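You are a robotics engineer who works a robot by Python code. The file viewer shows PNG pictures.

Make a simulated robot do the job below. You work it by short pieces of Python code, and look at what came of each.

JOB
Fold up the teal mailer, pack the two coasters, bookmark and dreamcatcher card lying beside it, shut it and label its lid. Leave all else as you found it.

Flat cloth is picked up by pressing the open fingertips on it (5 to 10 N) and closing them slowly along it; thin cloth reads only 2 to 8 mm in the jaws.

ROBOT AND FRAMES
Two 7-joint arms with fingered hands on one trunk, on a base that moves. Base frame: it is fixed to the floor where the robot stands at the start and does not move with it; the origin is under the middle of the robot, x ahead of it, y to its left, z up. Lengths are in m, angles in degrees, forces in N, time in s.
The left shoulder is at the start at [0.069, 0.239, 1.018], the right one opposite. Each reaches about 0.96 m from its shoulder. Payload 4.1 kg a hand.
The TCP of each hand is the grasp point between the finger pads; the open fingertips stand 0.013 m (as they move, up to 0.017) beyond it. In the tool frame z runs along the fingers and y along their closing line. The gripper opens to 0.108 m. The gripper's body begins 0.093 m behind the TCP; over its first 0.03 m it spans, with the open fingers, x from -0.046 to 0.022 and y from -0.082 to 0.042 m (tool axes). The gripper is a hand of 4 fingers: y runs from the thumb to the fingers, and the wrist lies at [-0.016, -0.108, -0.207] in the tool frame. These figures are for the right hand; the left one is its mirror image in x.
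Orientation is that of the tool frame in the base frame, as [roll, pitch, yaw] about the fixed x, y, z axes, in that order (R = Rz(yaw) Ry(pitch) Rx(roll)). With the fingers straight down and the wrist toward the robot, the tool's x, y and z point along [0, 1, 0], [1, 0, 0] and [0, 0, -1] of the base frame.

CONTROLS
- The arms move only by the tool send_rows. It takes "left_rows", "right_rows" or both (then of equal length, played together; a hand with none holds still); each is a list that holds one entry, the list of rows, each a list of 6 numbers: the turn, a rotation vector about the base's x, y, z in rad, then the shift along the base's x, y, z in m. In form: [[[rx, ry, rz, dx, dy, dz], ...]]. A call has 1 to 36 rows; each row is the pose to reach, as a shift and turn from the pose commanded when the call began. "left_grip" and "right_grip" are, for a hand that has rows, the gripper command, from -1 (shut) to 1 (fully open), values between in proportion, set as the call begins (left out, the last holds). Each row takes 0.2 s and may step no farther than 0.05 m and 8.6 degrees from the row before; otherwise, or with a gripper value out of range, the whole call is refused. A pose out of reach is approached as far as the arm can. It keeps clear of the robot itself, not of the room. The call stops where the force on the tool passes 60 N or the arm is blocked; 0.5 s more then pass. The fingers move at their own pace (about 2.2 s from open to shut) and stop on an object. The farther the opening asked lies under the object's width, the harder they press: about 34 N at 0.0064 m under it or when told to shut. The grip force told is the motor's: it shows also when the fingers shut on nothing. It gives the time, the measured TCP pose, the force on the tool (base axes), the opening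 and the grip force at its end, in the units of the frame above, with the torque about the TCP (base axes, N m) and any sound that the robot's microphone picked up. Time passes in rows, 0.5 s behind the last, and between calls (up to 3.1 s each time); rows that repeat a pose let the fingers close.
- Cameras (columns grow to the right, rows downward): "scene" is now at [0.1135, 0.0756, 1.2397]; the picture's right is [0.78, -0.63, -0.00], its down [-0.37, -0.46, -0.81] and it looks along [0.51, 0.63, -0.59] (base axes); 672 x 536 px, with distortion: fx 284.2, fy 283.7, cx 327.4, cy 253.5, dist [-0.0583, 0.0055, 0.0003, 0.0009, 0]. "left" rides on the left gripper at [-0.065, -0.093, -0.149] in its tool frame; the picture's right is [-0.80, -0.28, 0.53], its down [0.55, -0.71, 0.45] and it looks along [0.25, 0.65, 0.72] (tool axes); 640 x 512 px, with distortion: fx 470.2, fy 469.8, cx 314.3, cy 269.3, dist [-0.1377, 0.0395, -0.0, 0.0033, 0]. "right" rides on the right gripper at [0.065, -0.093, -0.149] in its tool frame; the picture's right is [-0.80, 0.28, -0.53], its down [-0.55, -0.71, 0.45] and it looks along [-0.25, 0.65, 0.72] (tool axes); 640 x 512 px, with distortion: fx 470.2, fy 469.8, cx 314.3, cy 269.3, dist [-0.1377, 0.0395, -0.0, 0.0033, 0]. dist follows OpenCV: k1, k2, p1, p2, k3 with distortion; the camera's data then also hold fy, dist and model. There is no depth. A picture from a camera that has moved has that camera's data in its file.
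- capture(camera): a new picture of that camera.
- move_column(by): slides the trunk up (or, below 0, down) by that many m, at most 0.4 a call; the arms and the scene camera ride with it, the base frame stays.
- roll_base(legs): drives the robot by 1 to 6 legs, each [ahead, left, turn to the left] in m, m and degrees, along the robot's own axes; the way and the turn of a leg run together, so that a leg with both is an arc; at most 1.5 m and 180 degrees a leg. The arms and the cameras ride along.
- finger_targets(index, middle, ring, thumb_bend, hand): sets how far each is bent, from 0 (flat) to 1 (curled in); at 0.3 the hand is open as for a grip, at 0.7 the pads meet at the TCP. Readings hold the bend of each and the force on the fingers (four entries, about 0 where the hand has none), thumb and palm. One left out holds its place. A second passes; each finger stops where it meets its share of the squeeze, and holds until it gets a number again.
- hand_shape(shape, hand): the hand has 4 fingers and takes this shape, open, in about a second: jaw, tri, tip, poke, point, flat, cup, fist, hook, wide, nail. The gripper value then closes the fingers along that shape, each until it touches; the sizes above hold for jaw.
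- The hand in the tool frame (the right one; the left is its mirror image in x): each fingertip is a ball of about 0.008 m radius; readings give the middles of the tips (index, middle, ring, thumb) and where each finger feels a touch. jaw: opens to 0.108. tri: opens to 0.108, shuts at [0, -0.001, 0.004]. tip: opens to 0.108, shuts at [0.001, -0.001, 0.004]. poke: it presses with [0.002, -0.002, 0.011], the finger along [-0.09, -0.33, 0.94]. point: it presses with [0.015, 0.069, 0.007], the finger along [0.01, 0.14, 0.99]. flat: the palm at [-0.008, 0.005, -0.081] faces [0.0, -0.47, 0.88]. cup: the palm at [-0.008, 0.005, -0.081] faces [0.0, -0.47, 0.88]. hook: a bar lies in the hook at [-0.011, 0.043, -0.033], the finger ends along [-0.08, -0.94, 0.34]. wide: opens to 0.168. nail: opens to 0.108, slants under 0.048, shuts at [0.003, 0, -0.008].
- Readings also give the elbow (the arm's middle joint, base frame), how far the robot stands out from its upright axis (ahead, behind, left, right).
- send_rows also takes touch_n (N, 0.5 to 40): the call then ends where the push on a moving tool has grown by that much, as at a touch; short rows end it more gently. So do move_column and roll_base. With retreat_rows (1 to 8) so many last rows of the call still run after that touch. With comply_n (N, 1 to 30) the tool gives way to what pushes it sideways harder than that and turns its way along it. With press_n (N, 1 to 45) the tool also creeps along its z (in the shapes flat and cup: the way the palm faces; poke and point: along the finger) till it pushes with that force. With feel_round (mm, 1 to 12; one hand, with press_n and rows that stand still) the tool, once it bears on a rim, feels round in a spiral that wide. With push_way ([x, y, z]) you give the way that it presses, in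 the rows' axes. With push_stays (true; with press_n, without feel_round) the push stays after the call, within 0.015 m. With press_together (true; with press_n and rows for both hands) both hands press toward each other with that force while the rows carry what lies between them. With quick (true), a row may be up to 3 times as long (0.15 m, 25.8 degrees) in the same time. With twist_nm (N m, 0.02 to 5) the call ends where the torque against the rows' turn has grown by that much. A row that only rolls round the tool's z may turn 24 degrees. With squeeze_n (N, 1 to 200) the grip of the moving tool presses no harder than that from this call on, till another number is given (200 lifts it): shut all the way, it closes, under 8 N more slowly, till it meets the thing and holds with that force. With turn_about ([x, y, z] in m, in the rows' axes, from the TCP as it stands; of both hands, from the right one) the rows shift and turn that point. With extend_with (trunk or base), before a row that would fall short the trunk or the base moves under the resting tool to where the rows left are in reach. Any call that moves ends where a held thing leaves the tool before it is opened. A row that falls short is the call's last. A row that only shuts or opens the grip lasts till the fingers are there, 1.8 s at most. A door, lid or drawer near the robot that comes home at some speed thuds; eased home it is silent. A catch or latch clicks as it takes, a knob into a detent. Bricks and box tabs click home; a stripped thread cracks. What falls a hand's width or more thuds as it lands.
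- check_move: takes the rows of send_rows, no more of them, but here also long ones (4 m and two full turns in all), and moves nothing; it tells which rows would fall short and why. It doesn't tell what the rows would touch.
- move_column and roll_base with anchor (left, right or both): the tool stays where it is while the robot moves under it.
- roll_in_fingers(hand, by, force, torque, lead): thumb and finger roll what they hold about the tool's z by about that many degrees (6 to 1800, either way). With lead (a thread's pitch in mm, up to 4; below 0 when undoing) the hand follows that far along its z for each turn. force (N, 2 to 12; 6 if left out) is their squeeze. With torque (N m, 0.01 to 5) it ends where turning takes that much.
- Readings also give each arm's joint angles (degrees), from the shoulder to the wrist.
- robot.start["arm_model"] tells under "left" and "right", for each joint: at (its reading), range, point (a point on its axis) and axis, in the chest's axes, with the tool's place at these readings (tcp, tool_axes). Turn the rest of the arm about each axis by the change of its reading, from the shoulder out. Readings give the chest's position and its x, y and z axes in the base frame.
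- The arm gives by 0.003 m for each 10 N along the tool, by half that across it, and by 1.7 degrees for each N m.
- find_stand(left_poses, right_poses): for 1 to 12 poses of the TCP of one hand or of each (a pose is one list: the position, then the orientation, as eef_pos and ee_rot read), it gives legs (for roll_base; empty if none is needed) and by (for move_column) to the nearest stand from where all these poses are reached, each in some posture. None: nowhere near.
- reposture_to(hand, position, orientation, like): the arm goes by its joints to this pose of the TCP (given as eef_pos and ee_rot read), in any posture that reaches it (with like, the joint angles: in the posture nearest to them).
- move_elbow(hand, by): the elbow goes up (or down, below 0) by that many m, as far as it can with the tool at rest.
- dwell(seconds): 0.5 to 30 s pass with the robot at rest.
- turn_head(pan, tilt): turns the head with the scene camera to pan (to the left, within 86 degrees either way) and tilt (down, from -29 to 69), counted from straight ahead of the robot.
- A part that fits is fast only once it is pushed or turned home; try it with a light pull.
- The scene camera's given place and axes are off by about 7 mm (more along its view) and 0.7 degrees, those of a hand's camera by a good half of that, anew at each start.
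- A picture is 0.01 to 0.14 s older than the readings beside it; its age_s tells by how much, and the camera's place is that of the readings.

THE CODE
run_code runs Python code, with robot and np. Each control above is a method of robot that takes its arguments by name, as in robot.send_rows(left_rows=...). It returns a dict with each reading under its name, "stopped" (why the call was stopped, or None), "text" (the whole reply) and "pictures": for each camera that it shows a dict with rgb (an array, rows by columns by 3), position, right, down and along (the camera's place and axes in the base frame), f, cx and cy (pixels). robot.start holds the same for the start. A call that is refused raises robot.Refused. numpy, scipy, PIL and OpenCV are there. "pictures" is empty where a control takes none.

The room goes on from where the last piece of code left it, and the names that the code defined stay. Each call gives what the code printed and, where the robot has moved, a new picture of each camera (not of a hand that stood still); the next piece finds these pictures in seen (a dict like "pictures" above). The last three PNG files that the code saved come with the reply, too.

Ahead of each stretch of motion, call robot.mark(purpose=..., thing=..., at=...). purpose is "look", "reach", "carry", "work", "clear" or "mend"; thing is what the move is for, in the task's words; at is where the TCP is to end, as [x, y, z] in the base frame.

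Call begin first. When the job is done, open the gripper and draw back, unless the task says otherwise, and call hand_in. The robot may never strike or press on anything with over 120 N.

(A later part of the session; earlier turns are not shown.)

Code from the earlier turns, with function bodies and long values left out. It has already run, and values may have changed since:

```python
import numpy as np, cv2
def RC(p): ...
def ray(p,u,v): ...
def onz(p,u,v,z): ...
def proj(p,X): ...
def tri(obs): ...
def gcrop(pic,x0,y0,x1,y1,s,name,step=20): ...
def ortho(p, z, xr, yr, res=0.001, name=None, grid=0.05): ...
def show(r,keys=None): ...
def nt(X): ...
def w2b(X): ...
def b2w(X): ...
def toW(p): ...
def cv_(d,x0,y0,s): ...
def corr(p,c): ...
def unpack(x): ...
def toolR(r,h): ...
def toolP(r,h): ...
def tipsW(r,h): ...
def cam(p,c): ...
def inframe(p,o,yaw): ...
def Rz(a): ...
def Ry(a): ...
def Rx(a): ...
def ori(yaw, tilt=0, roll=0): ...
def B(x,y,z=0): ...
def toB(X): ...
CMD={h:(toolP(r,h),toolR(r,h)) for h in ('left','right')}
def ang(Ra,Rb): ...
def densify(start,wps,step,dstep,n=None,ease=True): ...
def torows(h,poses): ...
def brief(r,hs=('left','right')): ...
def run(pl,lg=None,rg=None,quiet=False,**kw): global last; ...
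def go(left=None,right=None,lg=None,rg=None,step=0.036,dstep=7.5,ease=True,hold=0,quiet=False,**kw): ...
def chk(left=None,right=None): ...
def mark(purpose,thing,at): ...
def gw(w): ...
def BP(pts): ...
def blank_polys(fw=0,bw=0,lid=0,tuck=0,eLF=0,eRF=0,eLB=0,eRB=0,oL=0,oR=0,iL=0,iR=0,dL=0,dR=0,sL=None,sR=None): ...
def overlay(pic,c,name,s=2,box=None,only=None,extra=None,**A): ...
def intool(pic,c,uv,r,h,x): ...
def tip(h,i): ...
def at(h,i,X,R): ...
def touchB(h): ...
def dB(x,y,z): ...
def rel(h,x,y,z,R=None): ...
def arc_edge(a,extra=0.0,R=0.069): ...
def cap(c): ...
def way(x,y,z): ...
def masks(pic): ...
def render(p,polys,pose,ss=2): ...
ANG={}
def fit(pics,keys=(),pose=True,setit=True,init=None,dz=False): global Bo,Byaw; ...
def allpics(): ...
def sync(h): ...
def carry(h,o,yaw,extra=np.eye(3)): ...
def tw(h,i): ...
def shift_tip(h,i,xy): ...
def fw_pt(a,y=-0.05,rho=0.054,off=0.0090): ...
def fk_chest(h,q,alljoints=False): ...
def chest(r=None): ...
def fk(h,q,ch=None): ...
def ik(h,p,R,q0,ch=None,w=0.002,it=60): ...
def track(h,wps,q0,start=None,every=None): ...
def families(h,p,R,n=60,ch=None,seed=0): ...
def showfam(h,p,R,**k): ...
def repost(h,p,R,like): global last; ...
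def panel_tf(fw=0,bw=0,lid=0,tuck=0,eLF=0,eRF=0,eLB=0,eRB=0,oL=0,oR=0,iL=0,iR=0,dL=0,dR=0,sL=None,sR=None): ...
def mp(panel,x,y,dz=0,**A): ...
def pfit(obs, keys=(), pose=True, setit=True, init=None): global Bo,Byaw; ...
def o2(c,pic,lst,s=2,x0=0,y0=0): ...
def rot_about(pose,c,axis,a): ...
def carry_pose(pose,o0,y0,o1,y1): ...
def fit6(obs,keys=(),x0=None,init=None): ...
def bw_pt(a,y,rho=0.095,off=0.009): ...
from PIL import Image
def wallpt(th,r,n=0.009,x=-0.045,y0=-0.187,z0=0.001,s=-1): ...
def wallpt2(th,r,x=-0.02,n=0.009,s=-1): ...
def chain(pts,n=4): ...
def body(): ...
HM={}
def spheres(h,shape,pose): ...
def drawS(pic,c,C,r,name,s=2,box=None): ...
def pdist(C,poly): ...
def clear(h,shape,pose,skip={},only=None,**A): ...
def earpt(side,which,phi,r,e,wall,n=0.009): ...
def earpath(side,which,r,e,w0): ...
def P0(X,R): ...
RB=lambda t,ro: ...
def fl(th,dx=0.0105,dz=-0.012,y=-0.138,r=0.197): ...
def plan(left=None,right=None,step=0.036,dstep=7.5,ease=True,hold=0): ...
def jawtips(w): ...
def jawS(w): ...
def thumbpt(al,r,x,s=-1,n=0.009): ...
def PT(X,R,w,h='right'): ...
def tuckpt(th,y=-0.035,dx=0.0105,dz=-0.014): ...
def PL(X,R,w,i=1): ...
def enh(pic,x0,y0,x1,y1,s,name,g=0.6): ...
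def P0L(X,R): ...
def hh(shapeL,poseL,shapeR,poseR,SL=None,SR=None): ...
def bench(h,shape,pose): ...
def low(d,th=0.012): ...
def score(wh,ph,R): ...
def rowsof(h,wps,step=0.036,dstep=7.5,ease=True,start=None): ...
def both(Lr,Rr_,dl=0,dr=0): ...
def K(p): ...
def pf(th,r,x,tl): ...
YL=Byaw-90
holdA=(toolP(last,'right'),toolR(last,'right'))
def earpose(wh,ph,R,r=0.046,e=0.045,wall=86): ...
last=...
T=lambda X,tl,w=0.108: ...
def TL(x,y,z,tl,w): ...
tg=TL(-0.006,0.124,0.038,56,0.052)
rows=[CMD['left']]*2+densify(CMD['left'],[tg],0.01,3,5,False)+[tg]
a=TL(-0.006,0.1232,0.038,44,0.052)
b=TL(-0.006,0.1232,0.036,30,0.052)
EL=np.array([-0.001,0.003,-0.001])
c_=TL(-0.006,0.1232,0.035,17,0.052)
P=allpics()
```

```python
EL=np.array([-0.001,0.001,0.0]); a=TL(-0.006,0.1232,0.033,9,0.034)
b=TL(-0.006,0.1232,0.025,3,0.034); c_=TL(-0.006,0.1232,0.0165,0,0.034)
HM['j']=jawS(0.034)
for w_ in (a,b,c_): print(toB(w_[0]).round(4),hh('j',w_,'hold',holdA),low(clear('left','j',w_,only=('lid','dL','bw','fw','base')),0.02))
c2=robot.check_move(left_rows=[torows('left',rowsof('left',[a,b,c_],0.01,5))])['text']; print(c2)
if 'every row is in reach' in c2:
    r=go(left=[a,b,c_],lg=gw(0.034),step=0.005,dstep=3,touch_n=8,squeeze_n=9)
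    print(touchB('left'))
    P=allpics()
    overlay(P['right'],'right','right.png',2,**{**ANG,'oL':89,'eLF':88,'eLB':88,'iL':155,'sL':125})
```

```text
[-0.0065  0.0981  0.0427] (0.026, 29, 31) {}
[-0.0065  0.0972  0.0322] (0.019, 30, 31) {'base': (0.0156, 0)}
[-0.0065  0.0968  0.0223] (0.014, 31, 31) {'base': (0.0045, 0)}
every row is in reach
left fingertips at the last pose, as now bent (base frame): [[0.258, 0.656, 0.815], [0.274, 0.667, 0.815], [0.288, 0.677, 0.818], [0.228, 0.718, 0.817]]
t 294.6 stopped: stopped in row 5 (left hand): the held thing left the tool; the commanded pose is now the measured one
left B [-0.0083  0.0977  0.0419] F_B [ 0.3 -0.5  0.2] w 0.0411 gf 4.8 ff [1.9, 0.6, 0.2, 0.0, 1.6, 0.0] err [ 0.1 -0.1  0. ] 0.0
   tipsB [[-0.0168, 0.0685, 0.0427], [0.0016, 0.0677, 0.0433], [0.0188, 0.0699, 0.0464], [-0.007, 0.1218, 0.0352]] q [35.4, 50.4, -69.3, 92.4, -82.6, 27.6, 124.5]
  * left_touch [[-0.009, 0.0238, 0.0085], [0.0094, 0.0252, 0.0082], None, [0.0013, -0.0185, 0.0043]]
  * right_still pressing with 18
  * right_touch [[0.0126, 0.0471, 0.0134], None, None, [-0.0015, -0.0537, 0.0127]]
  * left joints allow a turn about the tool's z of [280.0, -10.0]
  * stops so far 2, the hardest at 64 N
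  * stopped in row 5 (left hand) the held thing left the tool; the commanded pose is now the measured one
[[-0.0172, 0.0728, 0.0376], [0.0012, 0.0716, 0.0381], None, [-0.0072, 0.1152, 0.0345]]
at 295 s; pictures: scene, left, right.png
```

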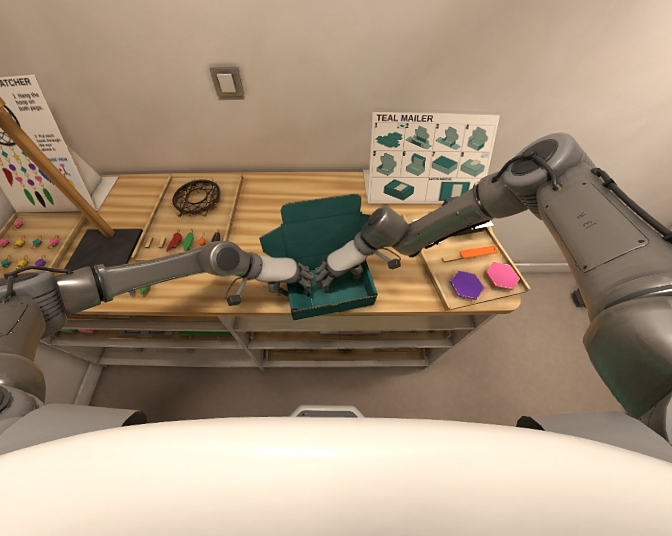

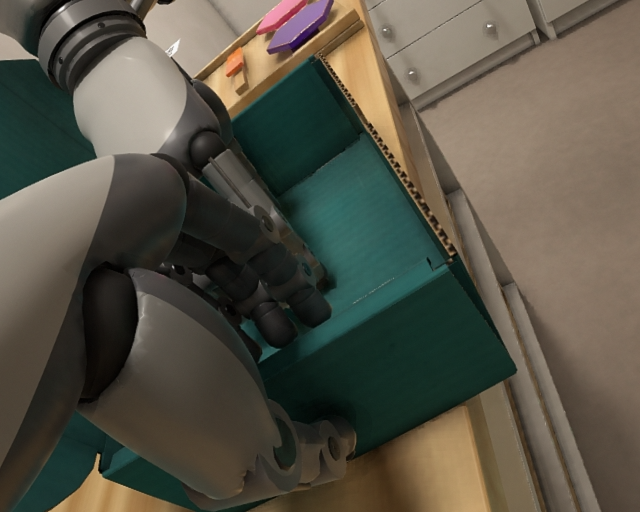

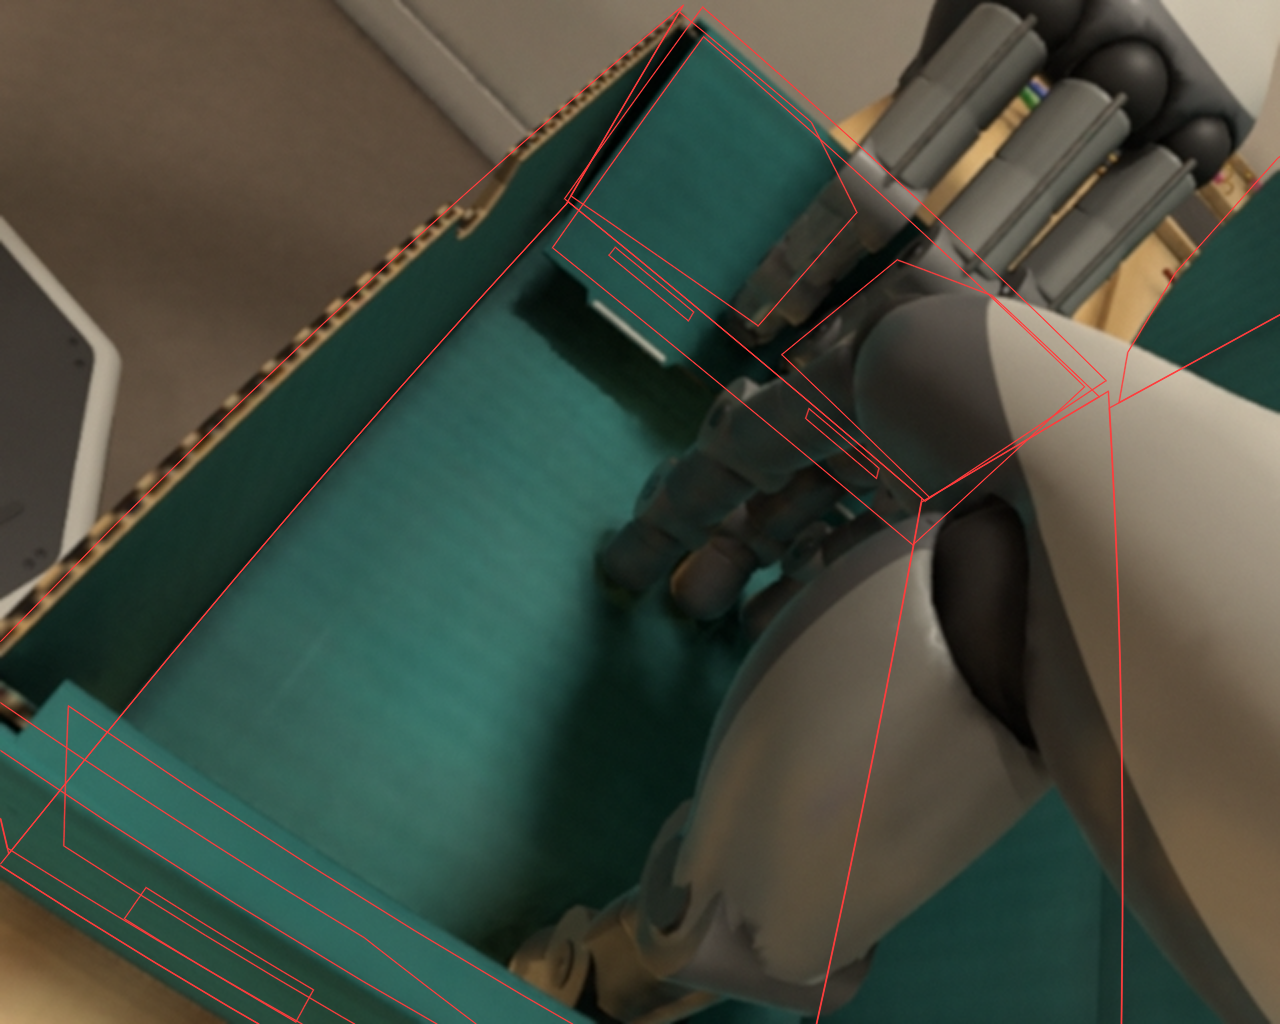

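```python
EL=np.array([-0.001,0.000,0.0])
b=TL(-0.006,0.1232,0.025,3,0.034); c_=TL(-0.006,0.1232,0.0155,0,0.034)
r=go(left=[b,c_],step=0.005,dstep=3,touch_n=8)
print(touchB('left'))
P=allpics()
overlay(P['right'],'right','right.png',2,**{**ANG,'oL':89,'eLF':88,'eLB':88,'iL':155,'sL':125})
```

```text
t 295.9 stopped: stopped in row 4 (left hand): the force on the tool changed by as much as was asked; the commanded pose now lies on the row's line, as far along as the tool got
left B [-0.0073  0.1004  0.0365] F_B [-1.9  4.4  0. ] w 0.0304 gf 9.0 ff [2.2, 0.5, 0.0, 0.1, 7.5, 0.1] err [-0.4  0.6  0.1] 0.0
   tipsB [[-0.0166, 0.0777, 0.0346], [0.0024, 0.077, 0.0348], [0.0199, 0.0765, 0.0383], [-0.0067, 0.1212, 0.0313]] q [40.2, 50.1, -73.2, 92.3, -89.8, 29.2, 134.3]
  * left_touch [[-0.0084, 0.0166, 0.0072], [0.0097, 0.0173, 0.007], None, [0.0006, -0.0148, 0.0037]]
  * right_still pressing with 18
  * right_touch [[0.013, 0.0469, 0.0125], None, None, [-0.0012, -0.0539, 0.0121]]
  * left joints allow a turn about the tool's z of [290.0, 0.0]
  * stops so far 2, the hardest at 64 N
  * stopped in row 4 (left hand) the force on the tool changed by as much as was asked; the commanded pose now lies on the row's line, as far along as the tool got
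[[-0.0157, 0.0833, 0.0307], [0.0024, 0.0826, 0.031], None, [-0.0067, 0.1148, 0.0316]]
at 296 s; pictures: scene, left, right.png
```

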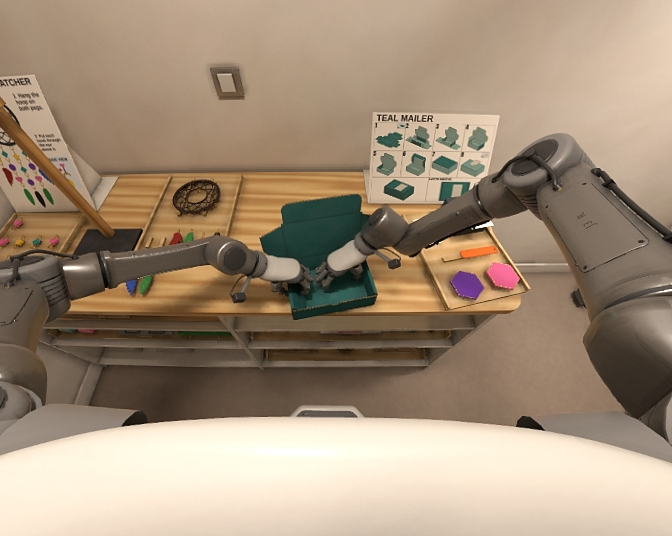

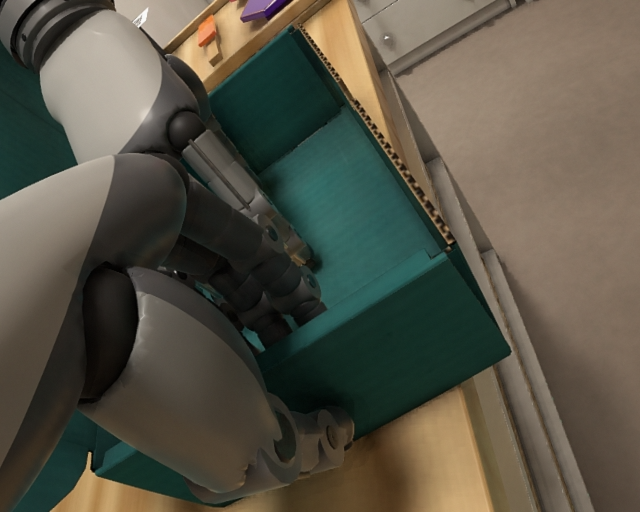

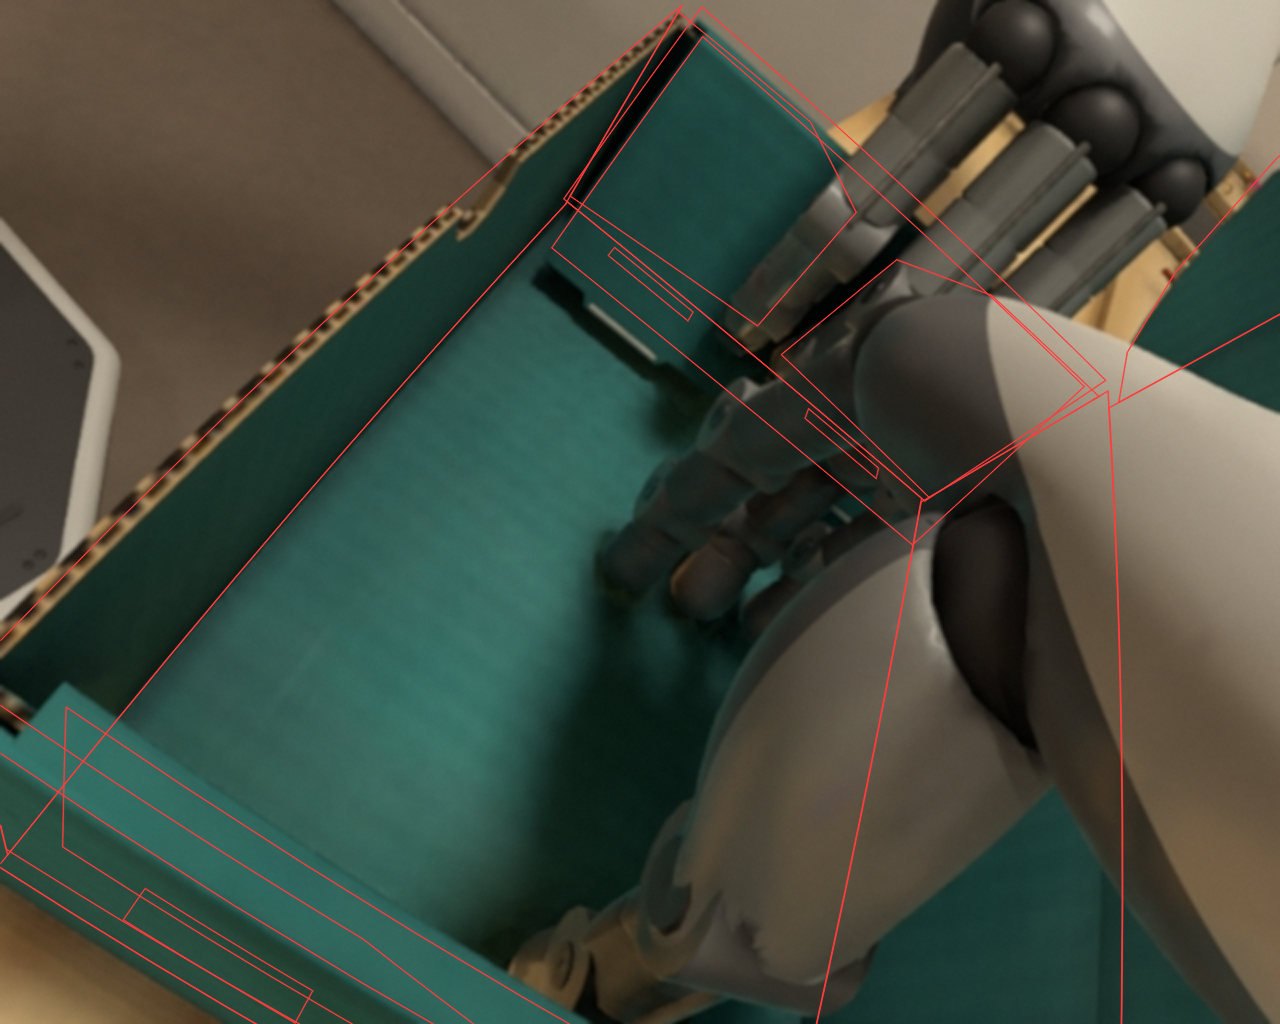

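```python
r=go(left=[(B(-0.006,0.1005,0.030),ori(YL,2)),(B(-0.006,0.1,0.0200),ori(YL,0))],lg=gw(0.036),step=0.005,dstep=3)
print(touchB('left'))
P=allpics()
Image.fromarray(cv2.resize(P['right']['rgb'],None,fx=2,fy=2,interpolation=cv2.INTER_CUBIC)).save('right.png')
```

```text
t 297.5 stopped: None
left B [-0.0061  0.0992  0.0215] F_B [-1.6  1.9  2.8] w 0.035 gf 0.1 ff [0.8, 1.0, 0.0, 0.0, 0.4, 0.0] err [ 0.1 -0.8  1.5] 0.5
   tipsB [[-0.0149, 0.0737, 0.0181], [0.0045, 0.0739, 0.0178], [0.0213, 0.0733, 0.0223], [-0.0057, 0.123, 0.0184]] q [42.8, 48.1, -75.6, 90.4, -94.9, 31.6, 140.7]
  * left_touch [[-0.009, 0.0191, 0.0066], [0.0123, 0.0614, -0.0348], None, [0.0017, -0.016, 0.0036]]
  * right_still pressing with 18
  * right_touch [[0.013, 0.0477, 0.0127], [-0.0082, 0.0728, -0.0423], None, [-0.0014, -0.0545, 0.0117]]
  * left joints allow a turn about the tool's z of [290.0, -10.0]
  * stops so far 2, the hardest at 64 N
[[-0.015, 0.08, 0.015], [0.0066, 0.0381, 0.0567], None, [-0.0045, 0.1152, 0.0178]]
at 298 s; pictures: scene, left, right.png
```

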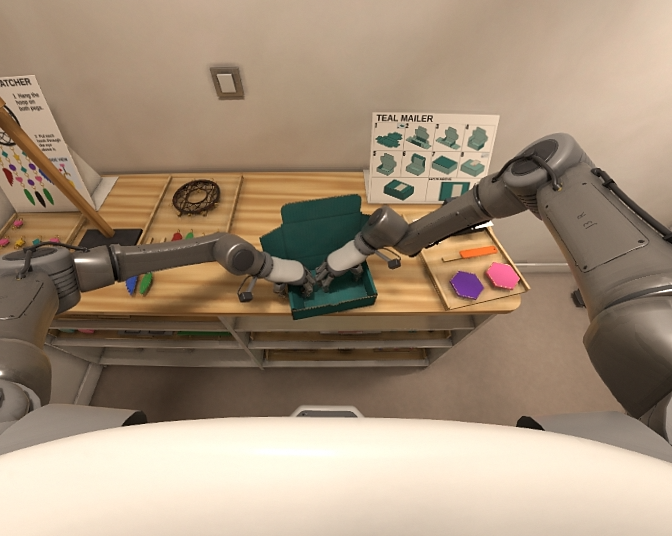

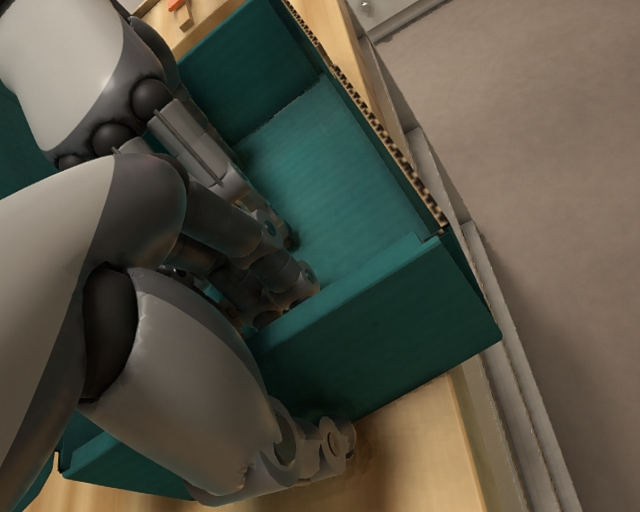

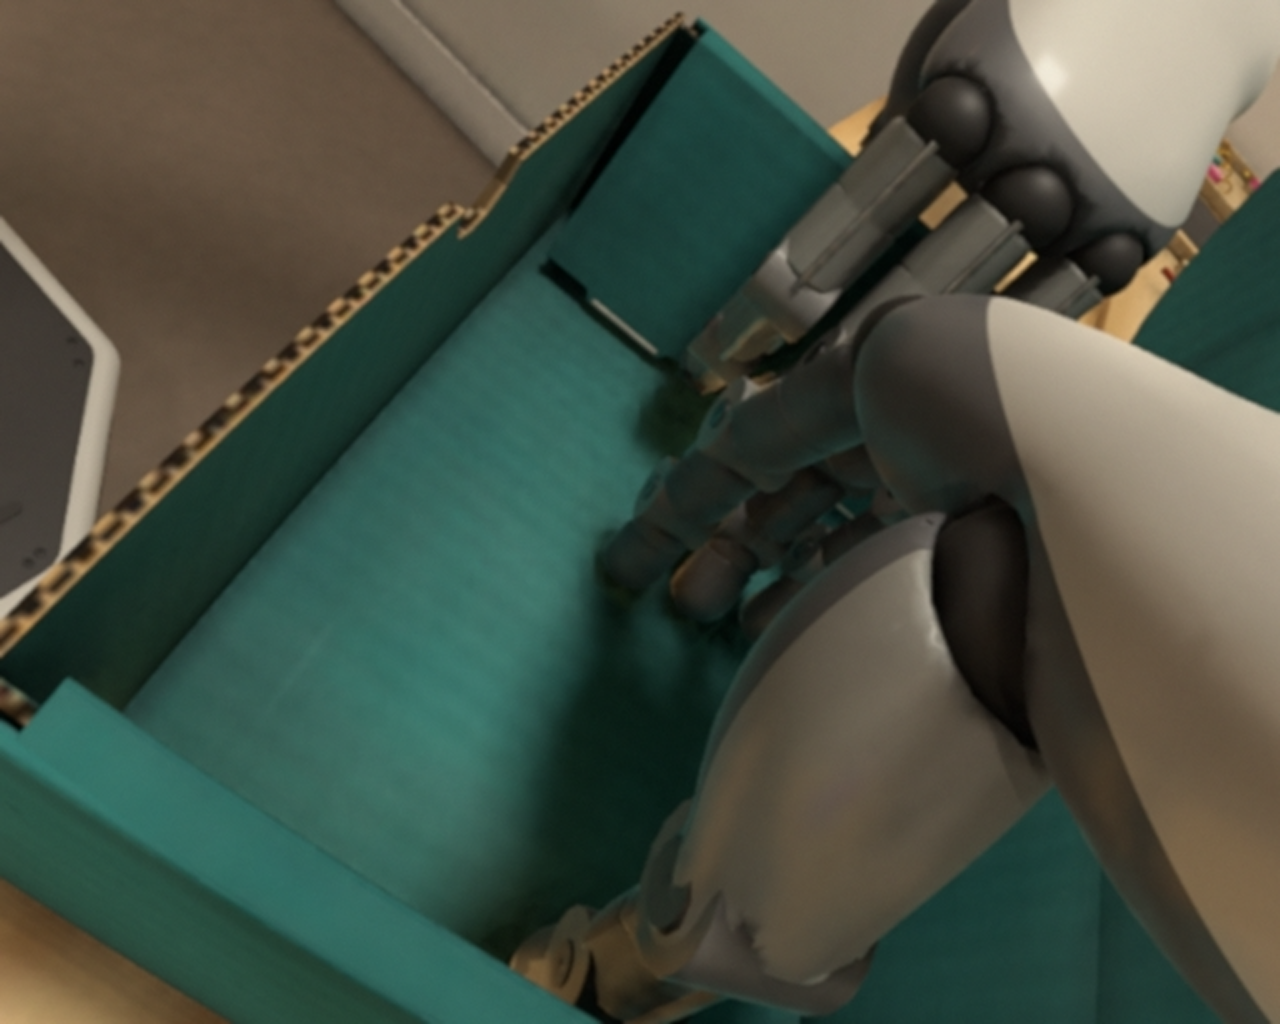

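```python
r=go(left=[(B(-0.006,0.104,0.0175),ori(YL,0.5)),(B(-0.006,0.1105,0.0175),ori(YL,1))],lg=-1,step=0.004,hold=6,squeeze_n=30)
print(touchB('left'))
P=allpics()
Image.fromarray(cv2.resize(P['right']['rgb'],None,fx=2,fy=2,interpolation=cv2.INTER_CUBIC)).save('right.png')
```

```text
t 300.0 stopped: None
left B [-0.0046  0.1105  0.0182] F_B [1.7 3.4 3.5] w 0.0142 gf 29.6 ff [12.2, 6.8, 1.6, 0.0, 22.9, 0.0] err [1.3 0.3 0.7] 0.5
   tipsB [[-0.0118, 0.0984, 0.0156], [0.0047, 0.0982, 0.0164], [0.0223, 0.0978, 0.0192], [-0.0055, 0.1189, 0.0175]] q [41.1, 49.3, -74.8, 90.2, -91.8, 30.9, 136.2]
  * left_mean force [-0.07, 3.27, 2.03]
  * left_touch [[-0.0066, 0.0075, 0.0024], [0.0085, 0.0068, 0.0015], [0.0272, 0.0081, -0.0014], [-0.0004, -0.0023, 0.0013]]
  * right_mean force [0.23, -1.89, 18.31]
  * right_still pressing with 18
  * right_touch [[0.0127, 0.0476, 0.013], None, None, [-0.0021, -0.0547, 0.0123]]
  * left joints allow a turn about the tool's z of [290.0, 0.0]
  * stops so far 2, the hardest at 64 N
[[-0.0112, 0.103, 0.016], [0.0039, 0.1037, 0.0168], [0.0226, 0.1025, 0.0197], [-0.005, 0.1128, 0.0168]]
at 300 s; pictures: scene, left, right.png
```

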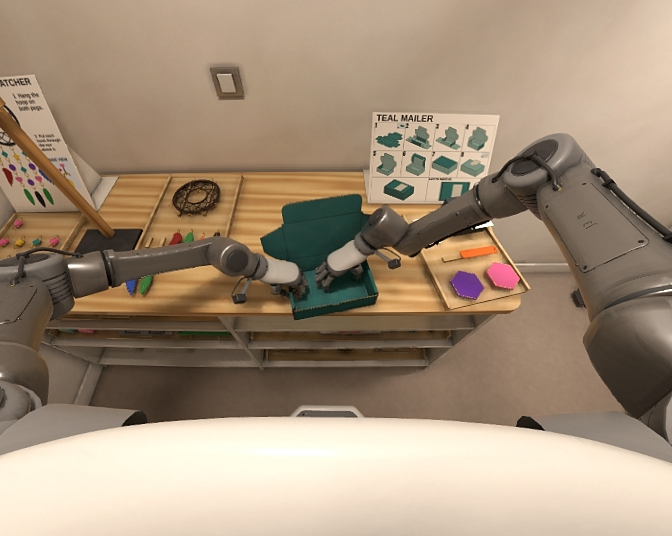

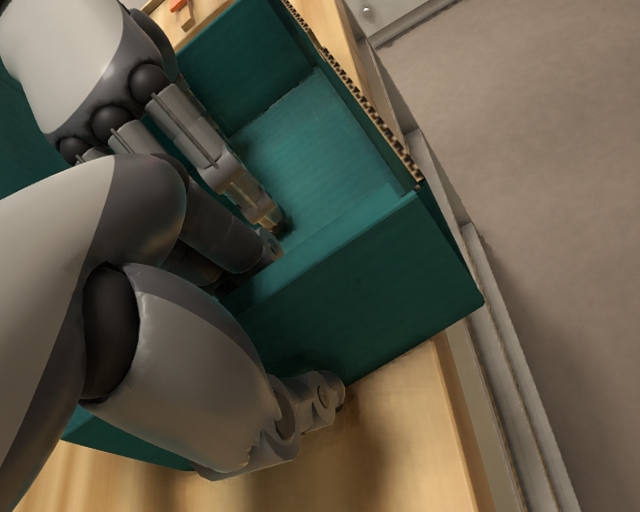

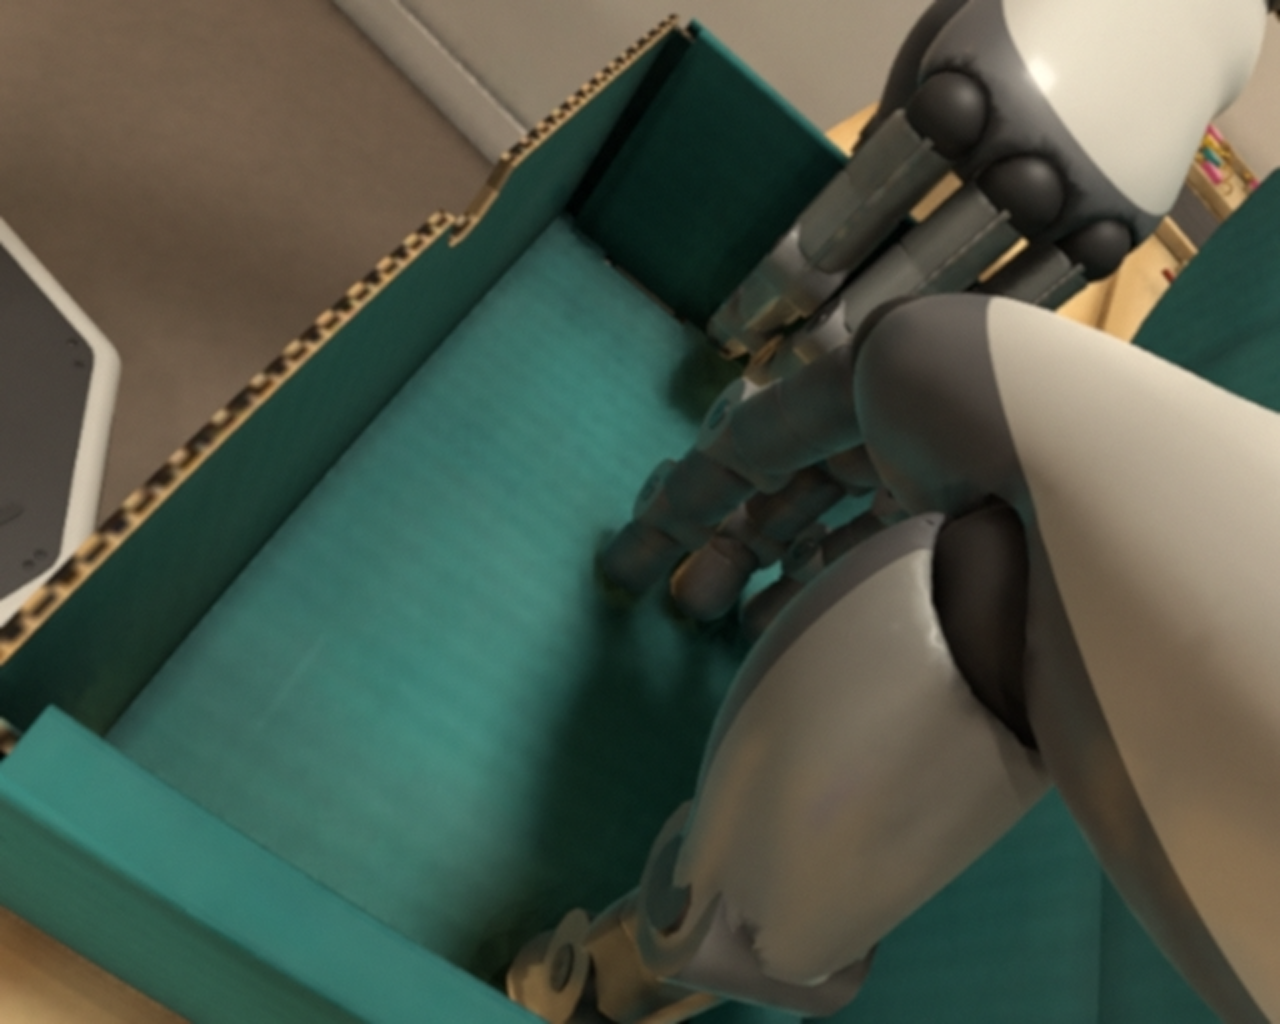

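```python
c=robot.capture(camera='right'); print({k:v for k,v in c.items() if k!='pictures'})
enh(c['pictures']['right'],260,80,400,200,8,'a.png',0.5)
enh(P['left'],200,30,360,170,7,'b.png',0.5)
print(last['text'])
```

```text
{'stopped': None, 'text': 'taken', 'taken': ''}
time: 300.0
left_eef_pos: [0.2409, 0.7002, 0.8184]
left_ee_rot: [178.6, 0.3, 35.4]
left_contact_force: [-0.6, 3.7, 3.5]
left_mean force: [-0.07, 3.27, 2.03]
left_wrist_torque: [-0.04, 0.04, -0.08]
left_gripper_width: 0.0142
left_gripper_force: 29.6
left_shape: jaw
left_bend: [0.7, 0.68, 0.67, 0.66]
left_finger forces: [12.2, 6.8, 1.6, 0.0, 22.9, 0.0]
left_fingertips: [[-0.0072, 0.0121, 0.0029], [0.0093, 0.0123, 0.0021], [0.0269, 0.0128, -0.0008], [-0.0009, -0.0084, 0.0005]]
left_touch: [[-0.0066, 0.0075, 0.0024], [0.0085, 0.0068, 0.0015], [0.0272, 0.0081, -0.0014], [-0.0004, -0.0023, 0.0013]]
left_joint angles: [41.1, 49.3, -74.8, 90.2, -91.8, 30.9, 136.2]
left_elbow: [-0.0539, 0.9829, 1.1558]
right_eef_pos: [0.333, 0.5855, 0.8156]
right_ee_rot: [179.4, 0.0, -140.7]
right_contact_force: [-0.2, -0.8, 18.8]
right_mean force: [0.23, -1.89, 18.31]
right_still pressing with: 18
right_wrist_torque: [-0.26, -0.09, 0.03]
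right_gripper_width: 0.0796
right_gripper_force: 0.4
right_shape: jaw
right_bend: [0.43, 0.41, 0.4, 0.39]
right_finger forces: [7.4, 0.2, 0.0, 0.0, 10.5, 0.0]
right_fingertips: [[0.0076, 0.0437, 0.0044], [-0.0095, 0.0474, 0.0036], [-0.028, 0.0476, 0.0001], [-0.0049, -0.0492, 0.0036]]
right_touch: [[0.0127, 0.0476, 0.013], -, -, [-0.0021, -0.0547, 0.0123]]
right_joint angles: [76.0, 31.1, -128.0, 79.8, -1.5, 22.8, 57.8]
right_elbow: [0.3835, 0.2807, 1.2685]
left joints allow a turn about the tool's z of: [290.0, 0.0]
trunk travel left (down, up): [-0.847, 0.093]
robot x, y, heading: [-0.1628, 0.4188, 22.2]
stands out: [0.623, 0.289, 0.554, 0.412]
chest position: [-0.1612, 0.4202, 1.3396]
chest axes: [[0.9253, 0.3792, -0.0025], [-0.3792, 0.9253, -0.0008], [0.002, 0.0017, 1.0]]
head pan, tilt: [0.1, 54.9]
stops so far: 2, the hardest at 64 N
at 300 s; pictures: a.png, b.png
```

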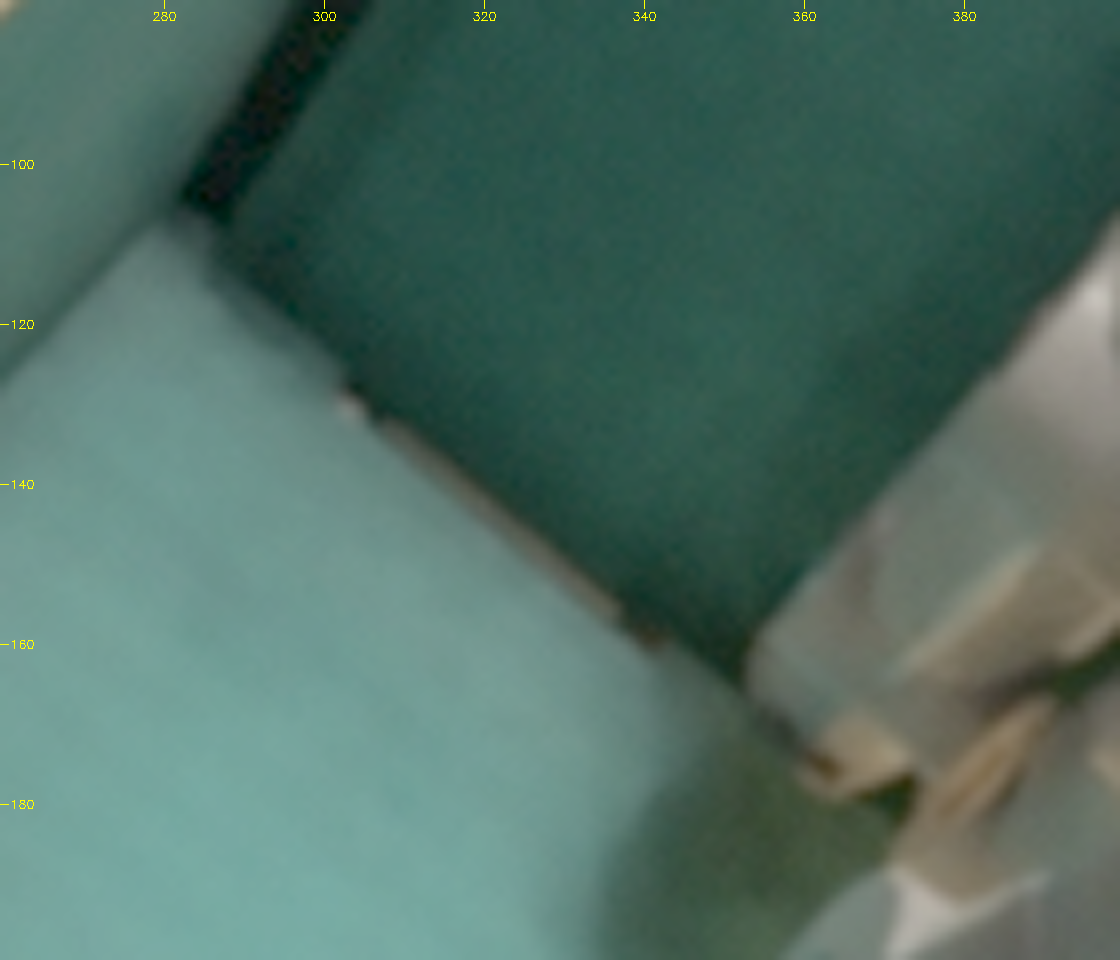

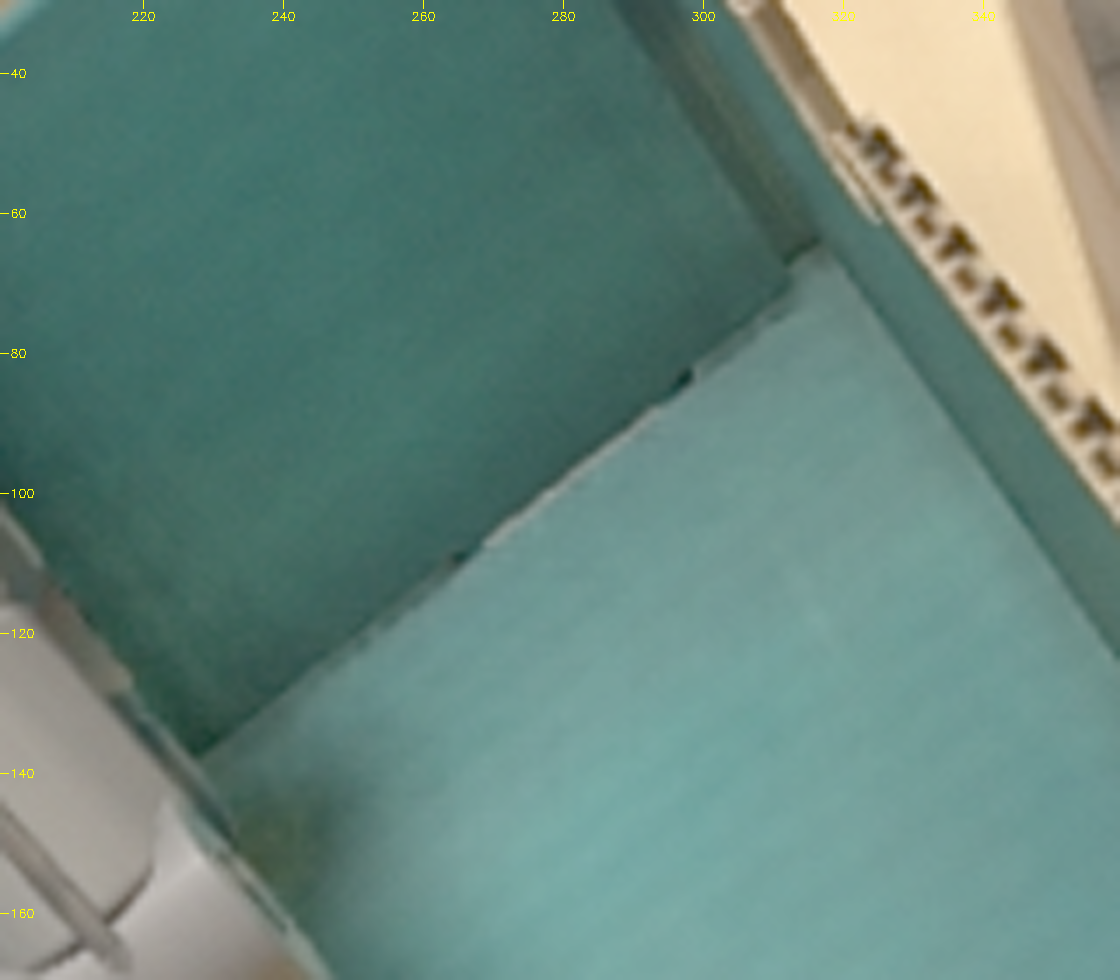

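```python
r=go(left=[(B(-0.006,0.1115,0.0145),ori(YL,-3))],step=0.002,dstep=2,hold=1)
print(touchB('left'))
P=allpics()
enh(P['right'],260,80,400,200,8,'a.png',0.5)
```

```text
t 301.3 stopped: None
left B [-0.0044  0.11    0.0181] F_B [0.3 1.3 9.8] w 0.0127 gf 29.8 ff [13.1, 7.3, 1.7, 0.0, 22.8, 0.0] err [ 1.9 -1.1  3.6] 0.3
   tipsB [[-0.0122, 0.099, 0.0154], [0.0053, 0.0979, 0.0152], [0.0225, 0.0972, 0.0182], [-0.0053, 0.1184, 0.018]] q [44.3, 48.3, -76.7, 90.5, -97.3, 33.8, 143.9]
  * left_touch [[-0.0077, 0.0077, 0.0024], [0.0102, 0.007, 0.0019], [0.0269, 0.0068, -0.0011], [-0.0004, -0.0032, 0.0019]]
  * right_still pressing with 18
  * right_touch [[0.013, 0.0473, 0.0127], None, None, [-0.0022, -0.0551, 0.0116]]
  * left joints allow a turn about the tool's z of [300.0, -10.0]
  * stops so far 2, the hardest at 64 N
[[-0.0121, 0.1024, 0.0154], [0.0058, 0.1031, 0.0158], [0.0225, 0.1032, 0.0188], [-0.0048, 0.1133, 0.0164]]
at 301 s; pictures: scene, left, a.png
```

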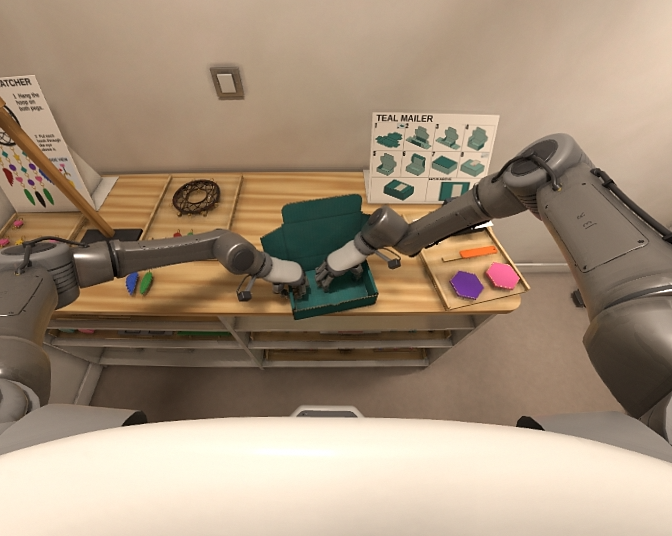

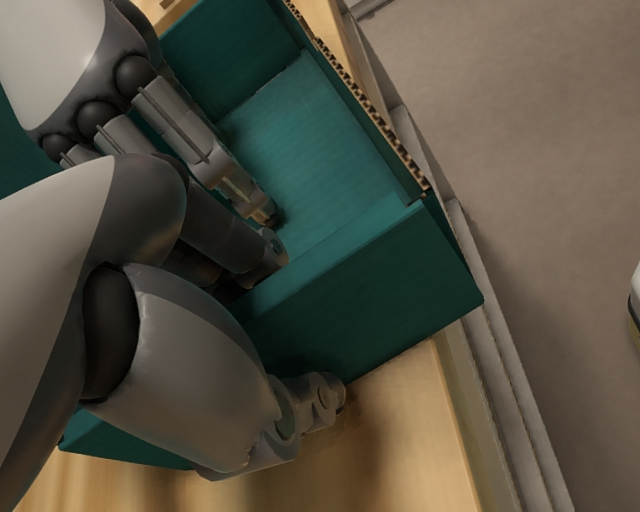

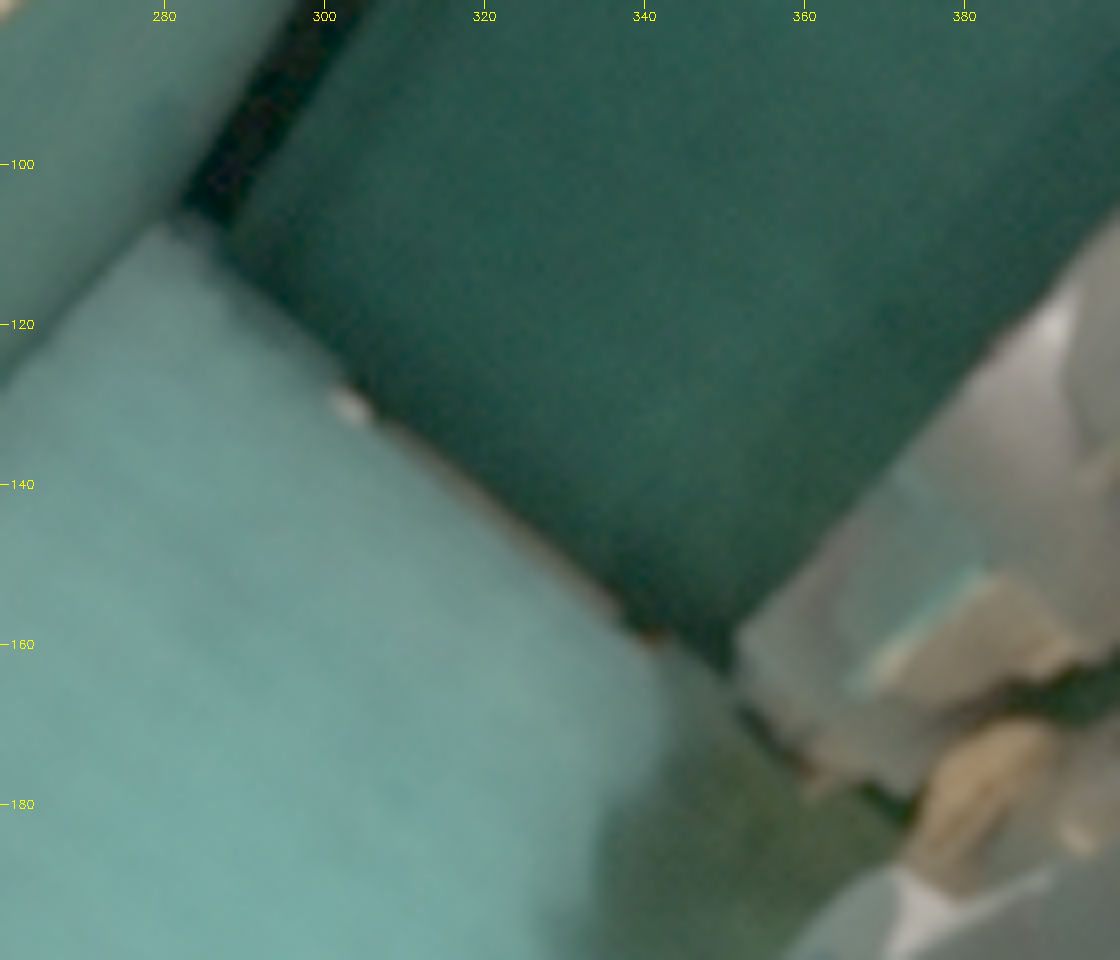

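```python
r=go(left=[(B(-0.006,0.109,0.02),ori(YL,0))],lg=gw(0.026),step=0.003,dstep=2,hold=1)
print(touchB('left'))
P=allpics()
enh(P['right'],260,80,400,200,8,'a.png',0.5)
Image.fromarray(cv2.resize(P['left']['rgb'],None,fx=2,fy=2,interpolation=cv2.INTER_CUBIC)).save('left.png')
```

```text
t 303.6 stopped: None
left B [-0.0043  0.1075  0.0184] F_B [0.5 0.6 0.3] w 0.0254 gf 0.1 ff [0.1, 0.1, 0.0, 0.1, 0.1, 0.0] err [ 2.  -1.1 -1.6] 0.4
   tipsB [[-0.0137, 0.0878, 0.0142], [0.0044, 0.0865, 0.014], [0.0231, 0.0863, 0.0183], [-0.0037, 0.129, 0.0158]] q [42.2, 49.0, -75.4, 90.5, -93.7, 31.9, 139.1]
  * right_still pressing with 18
  * right_touch [[0.0126, 0.0467, 0.013], [-0.013, 0.0464, 0.0133], None, [-0.0019, -0.055, 0.012]]
  * left joints allow a turn about the tool's z of [290.0, -10.0]
  * heard click, click
  * stops so far 2, the hardest at 64 N
[]
at 304 s; pictures: scene, left, a.png, left.png
```

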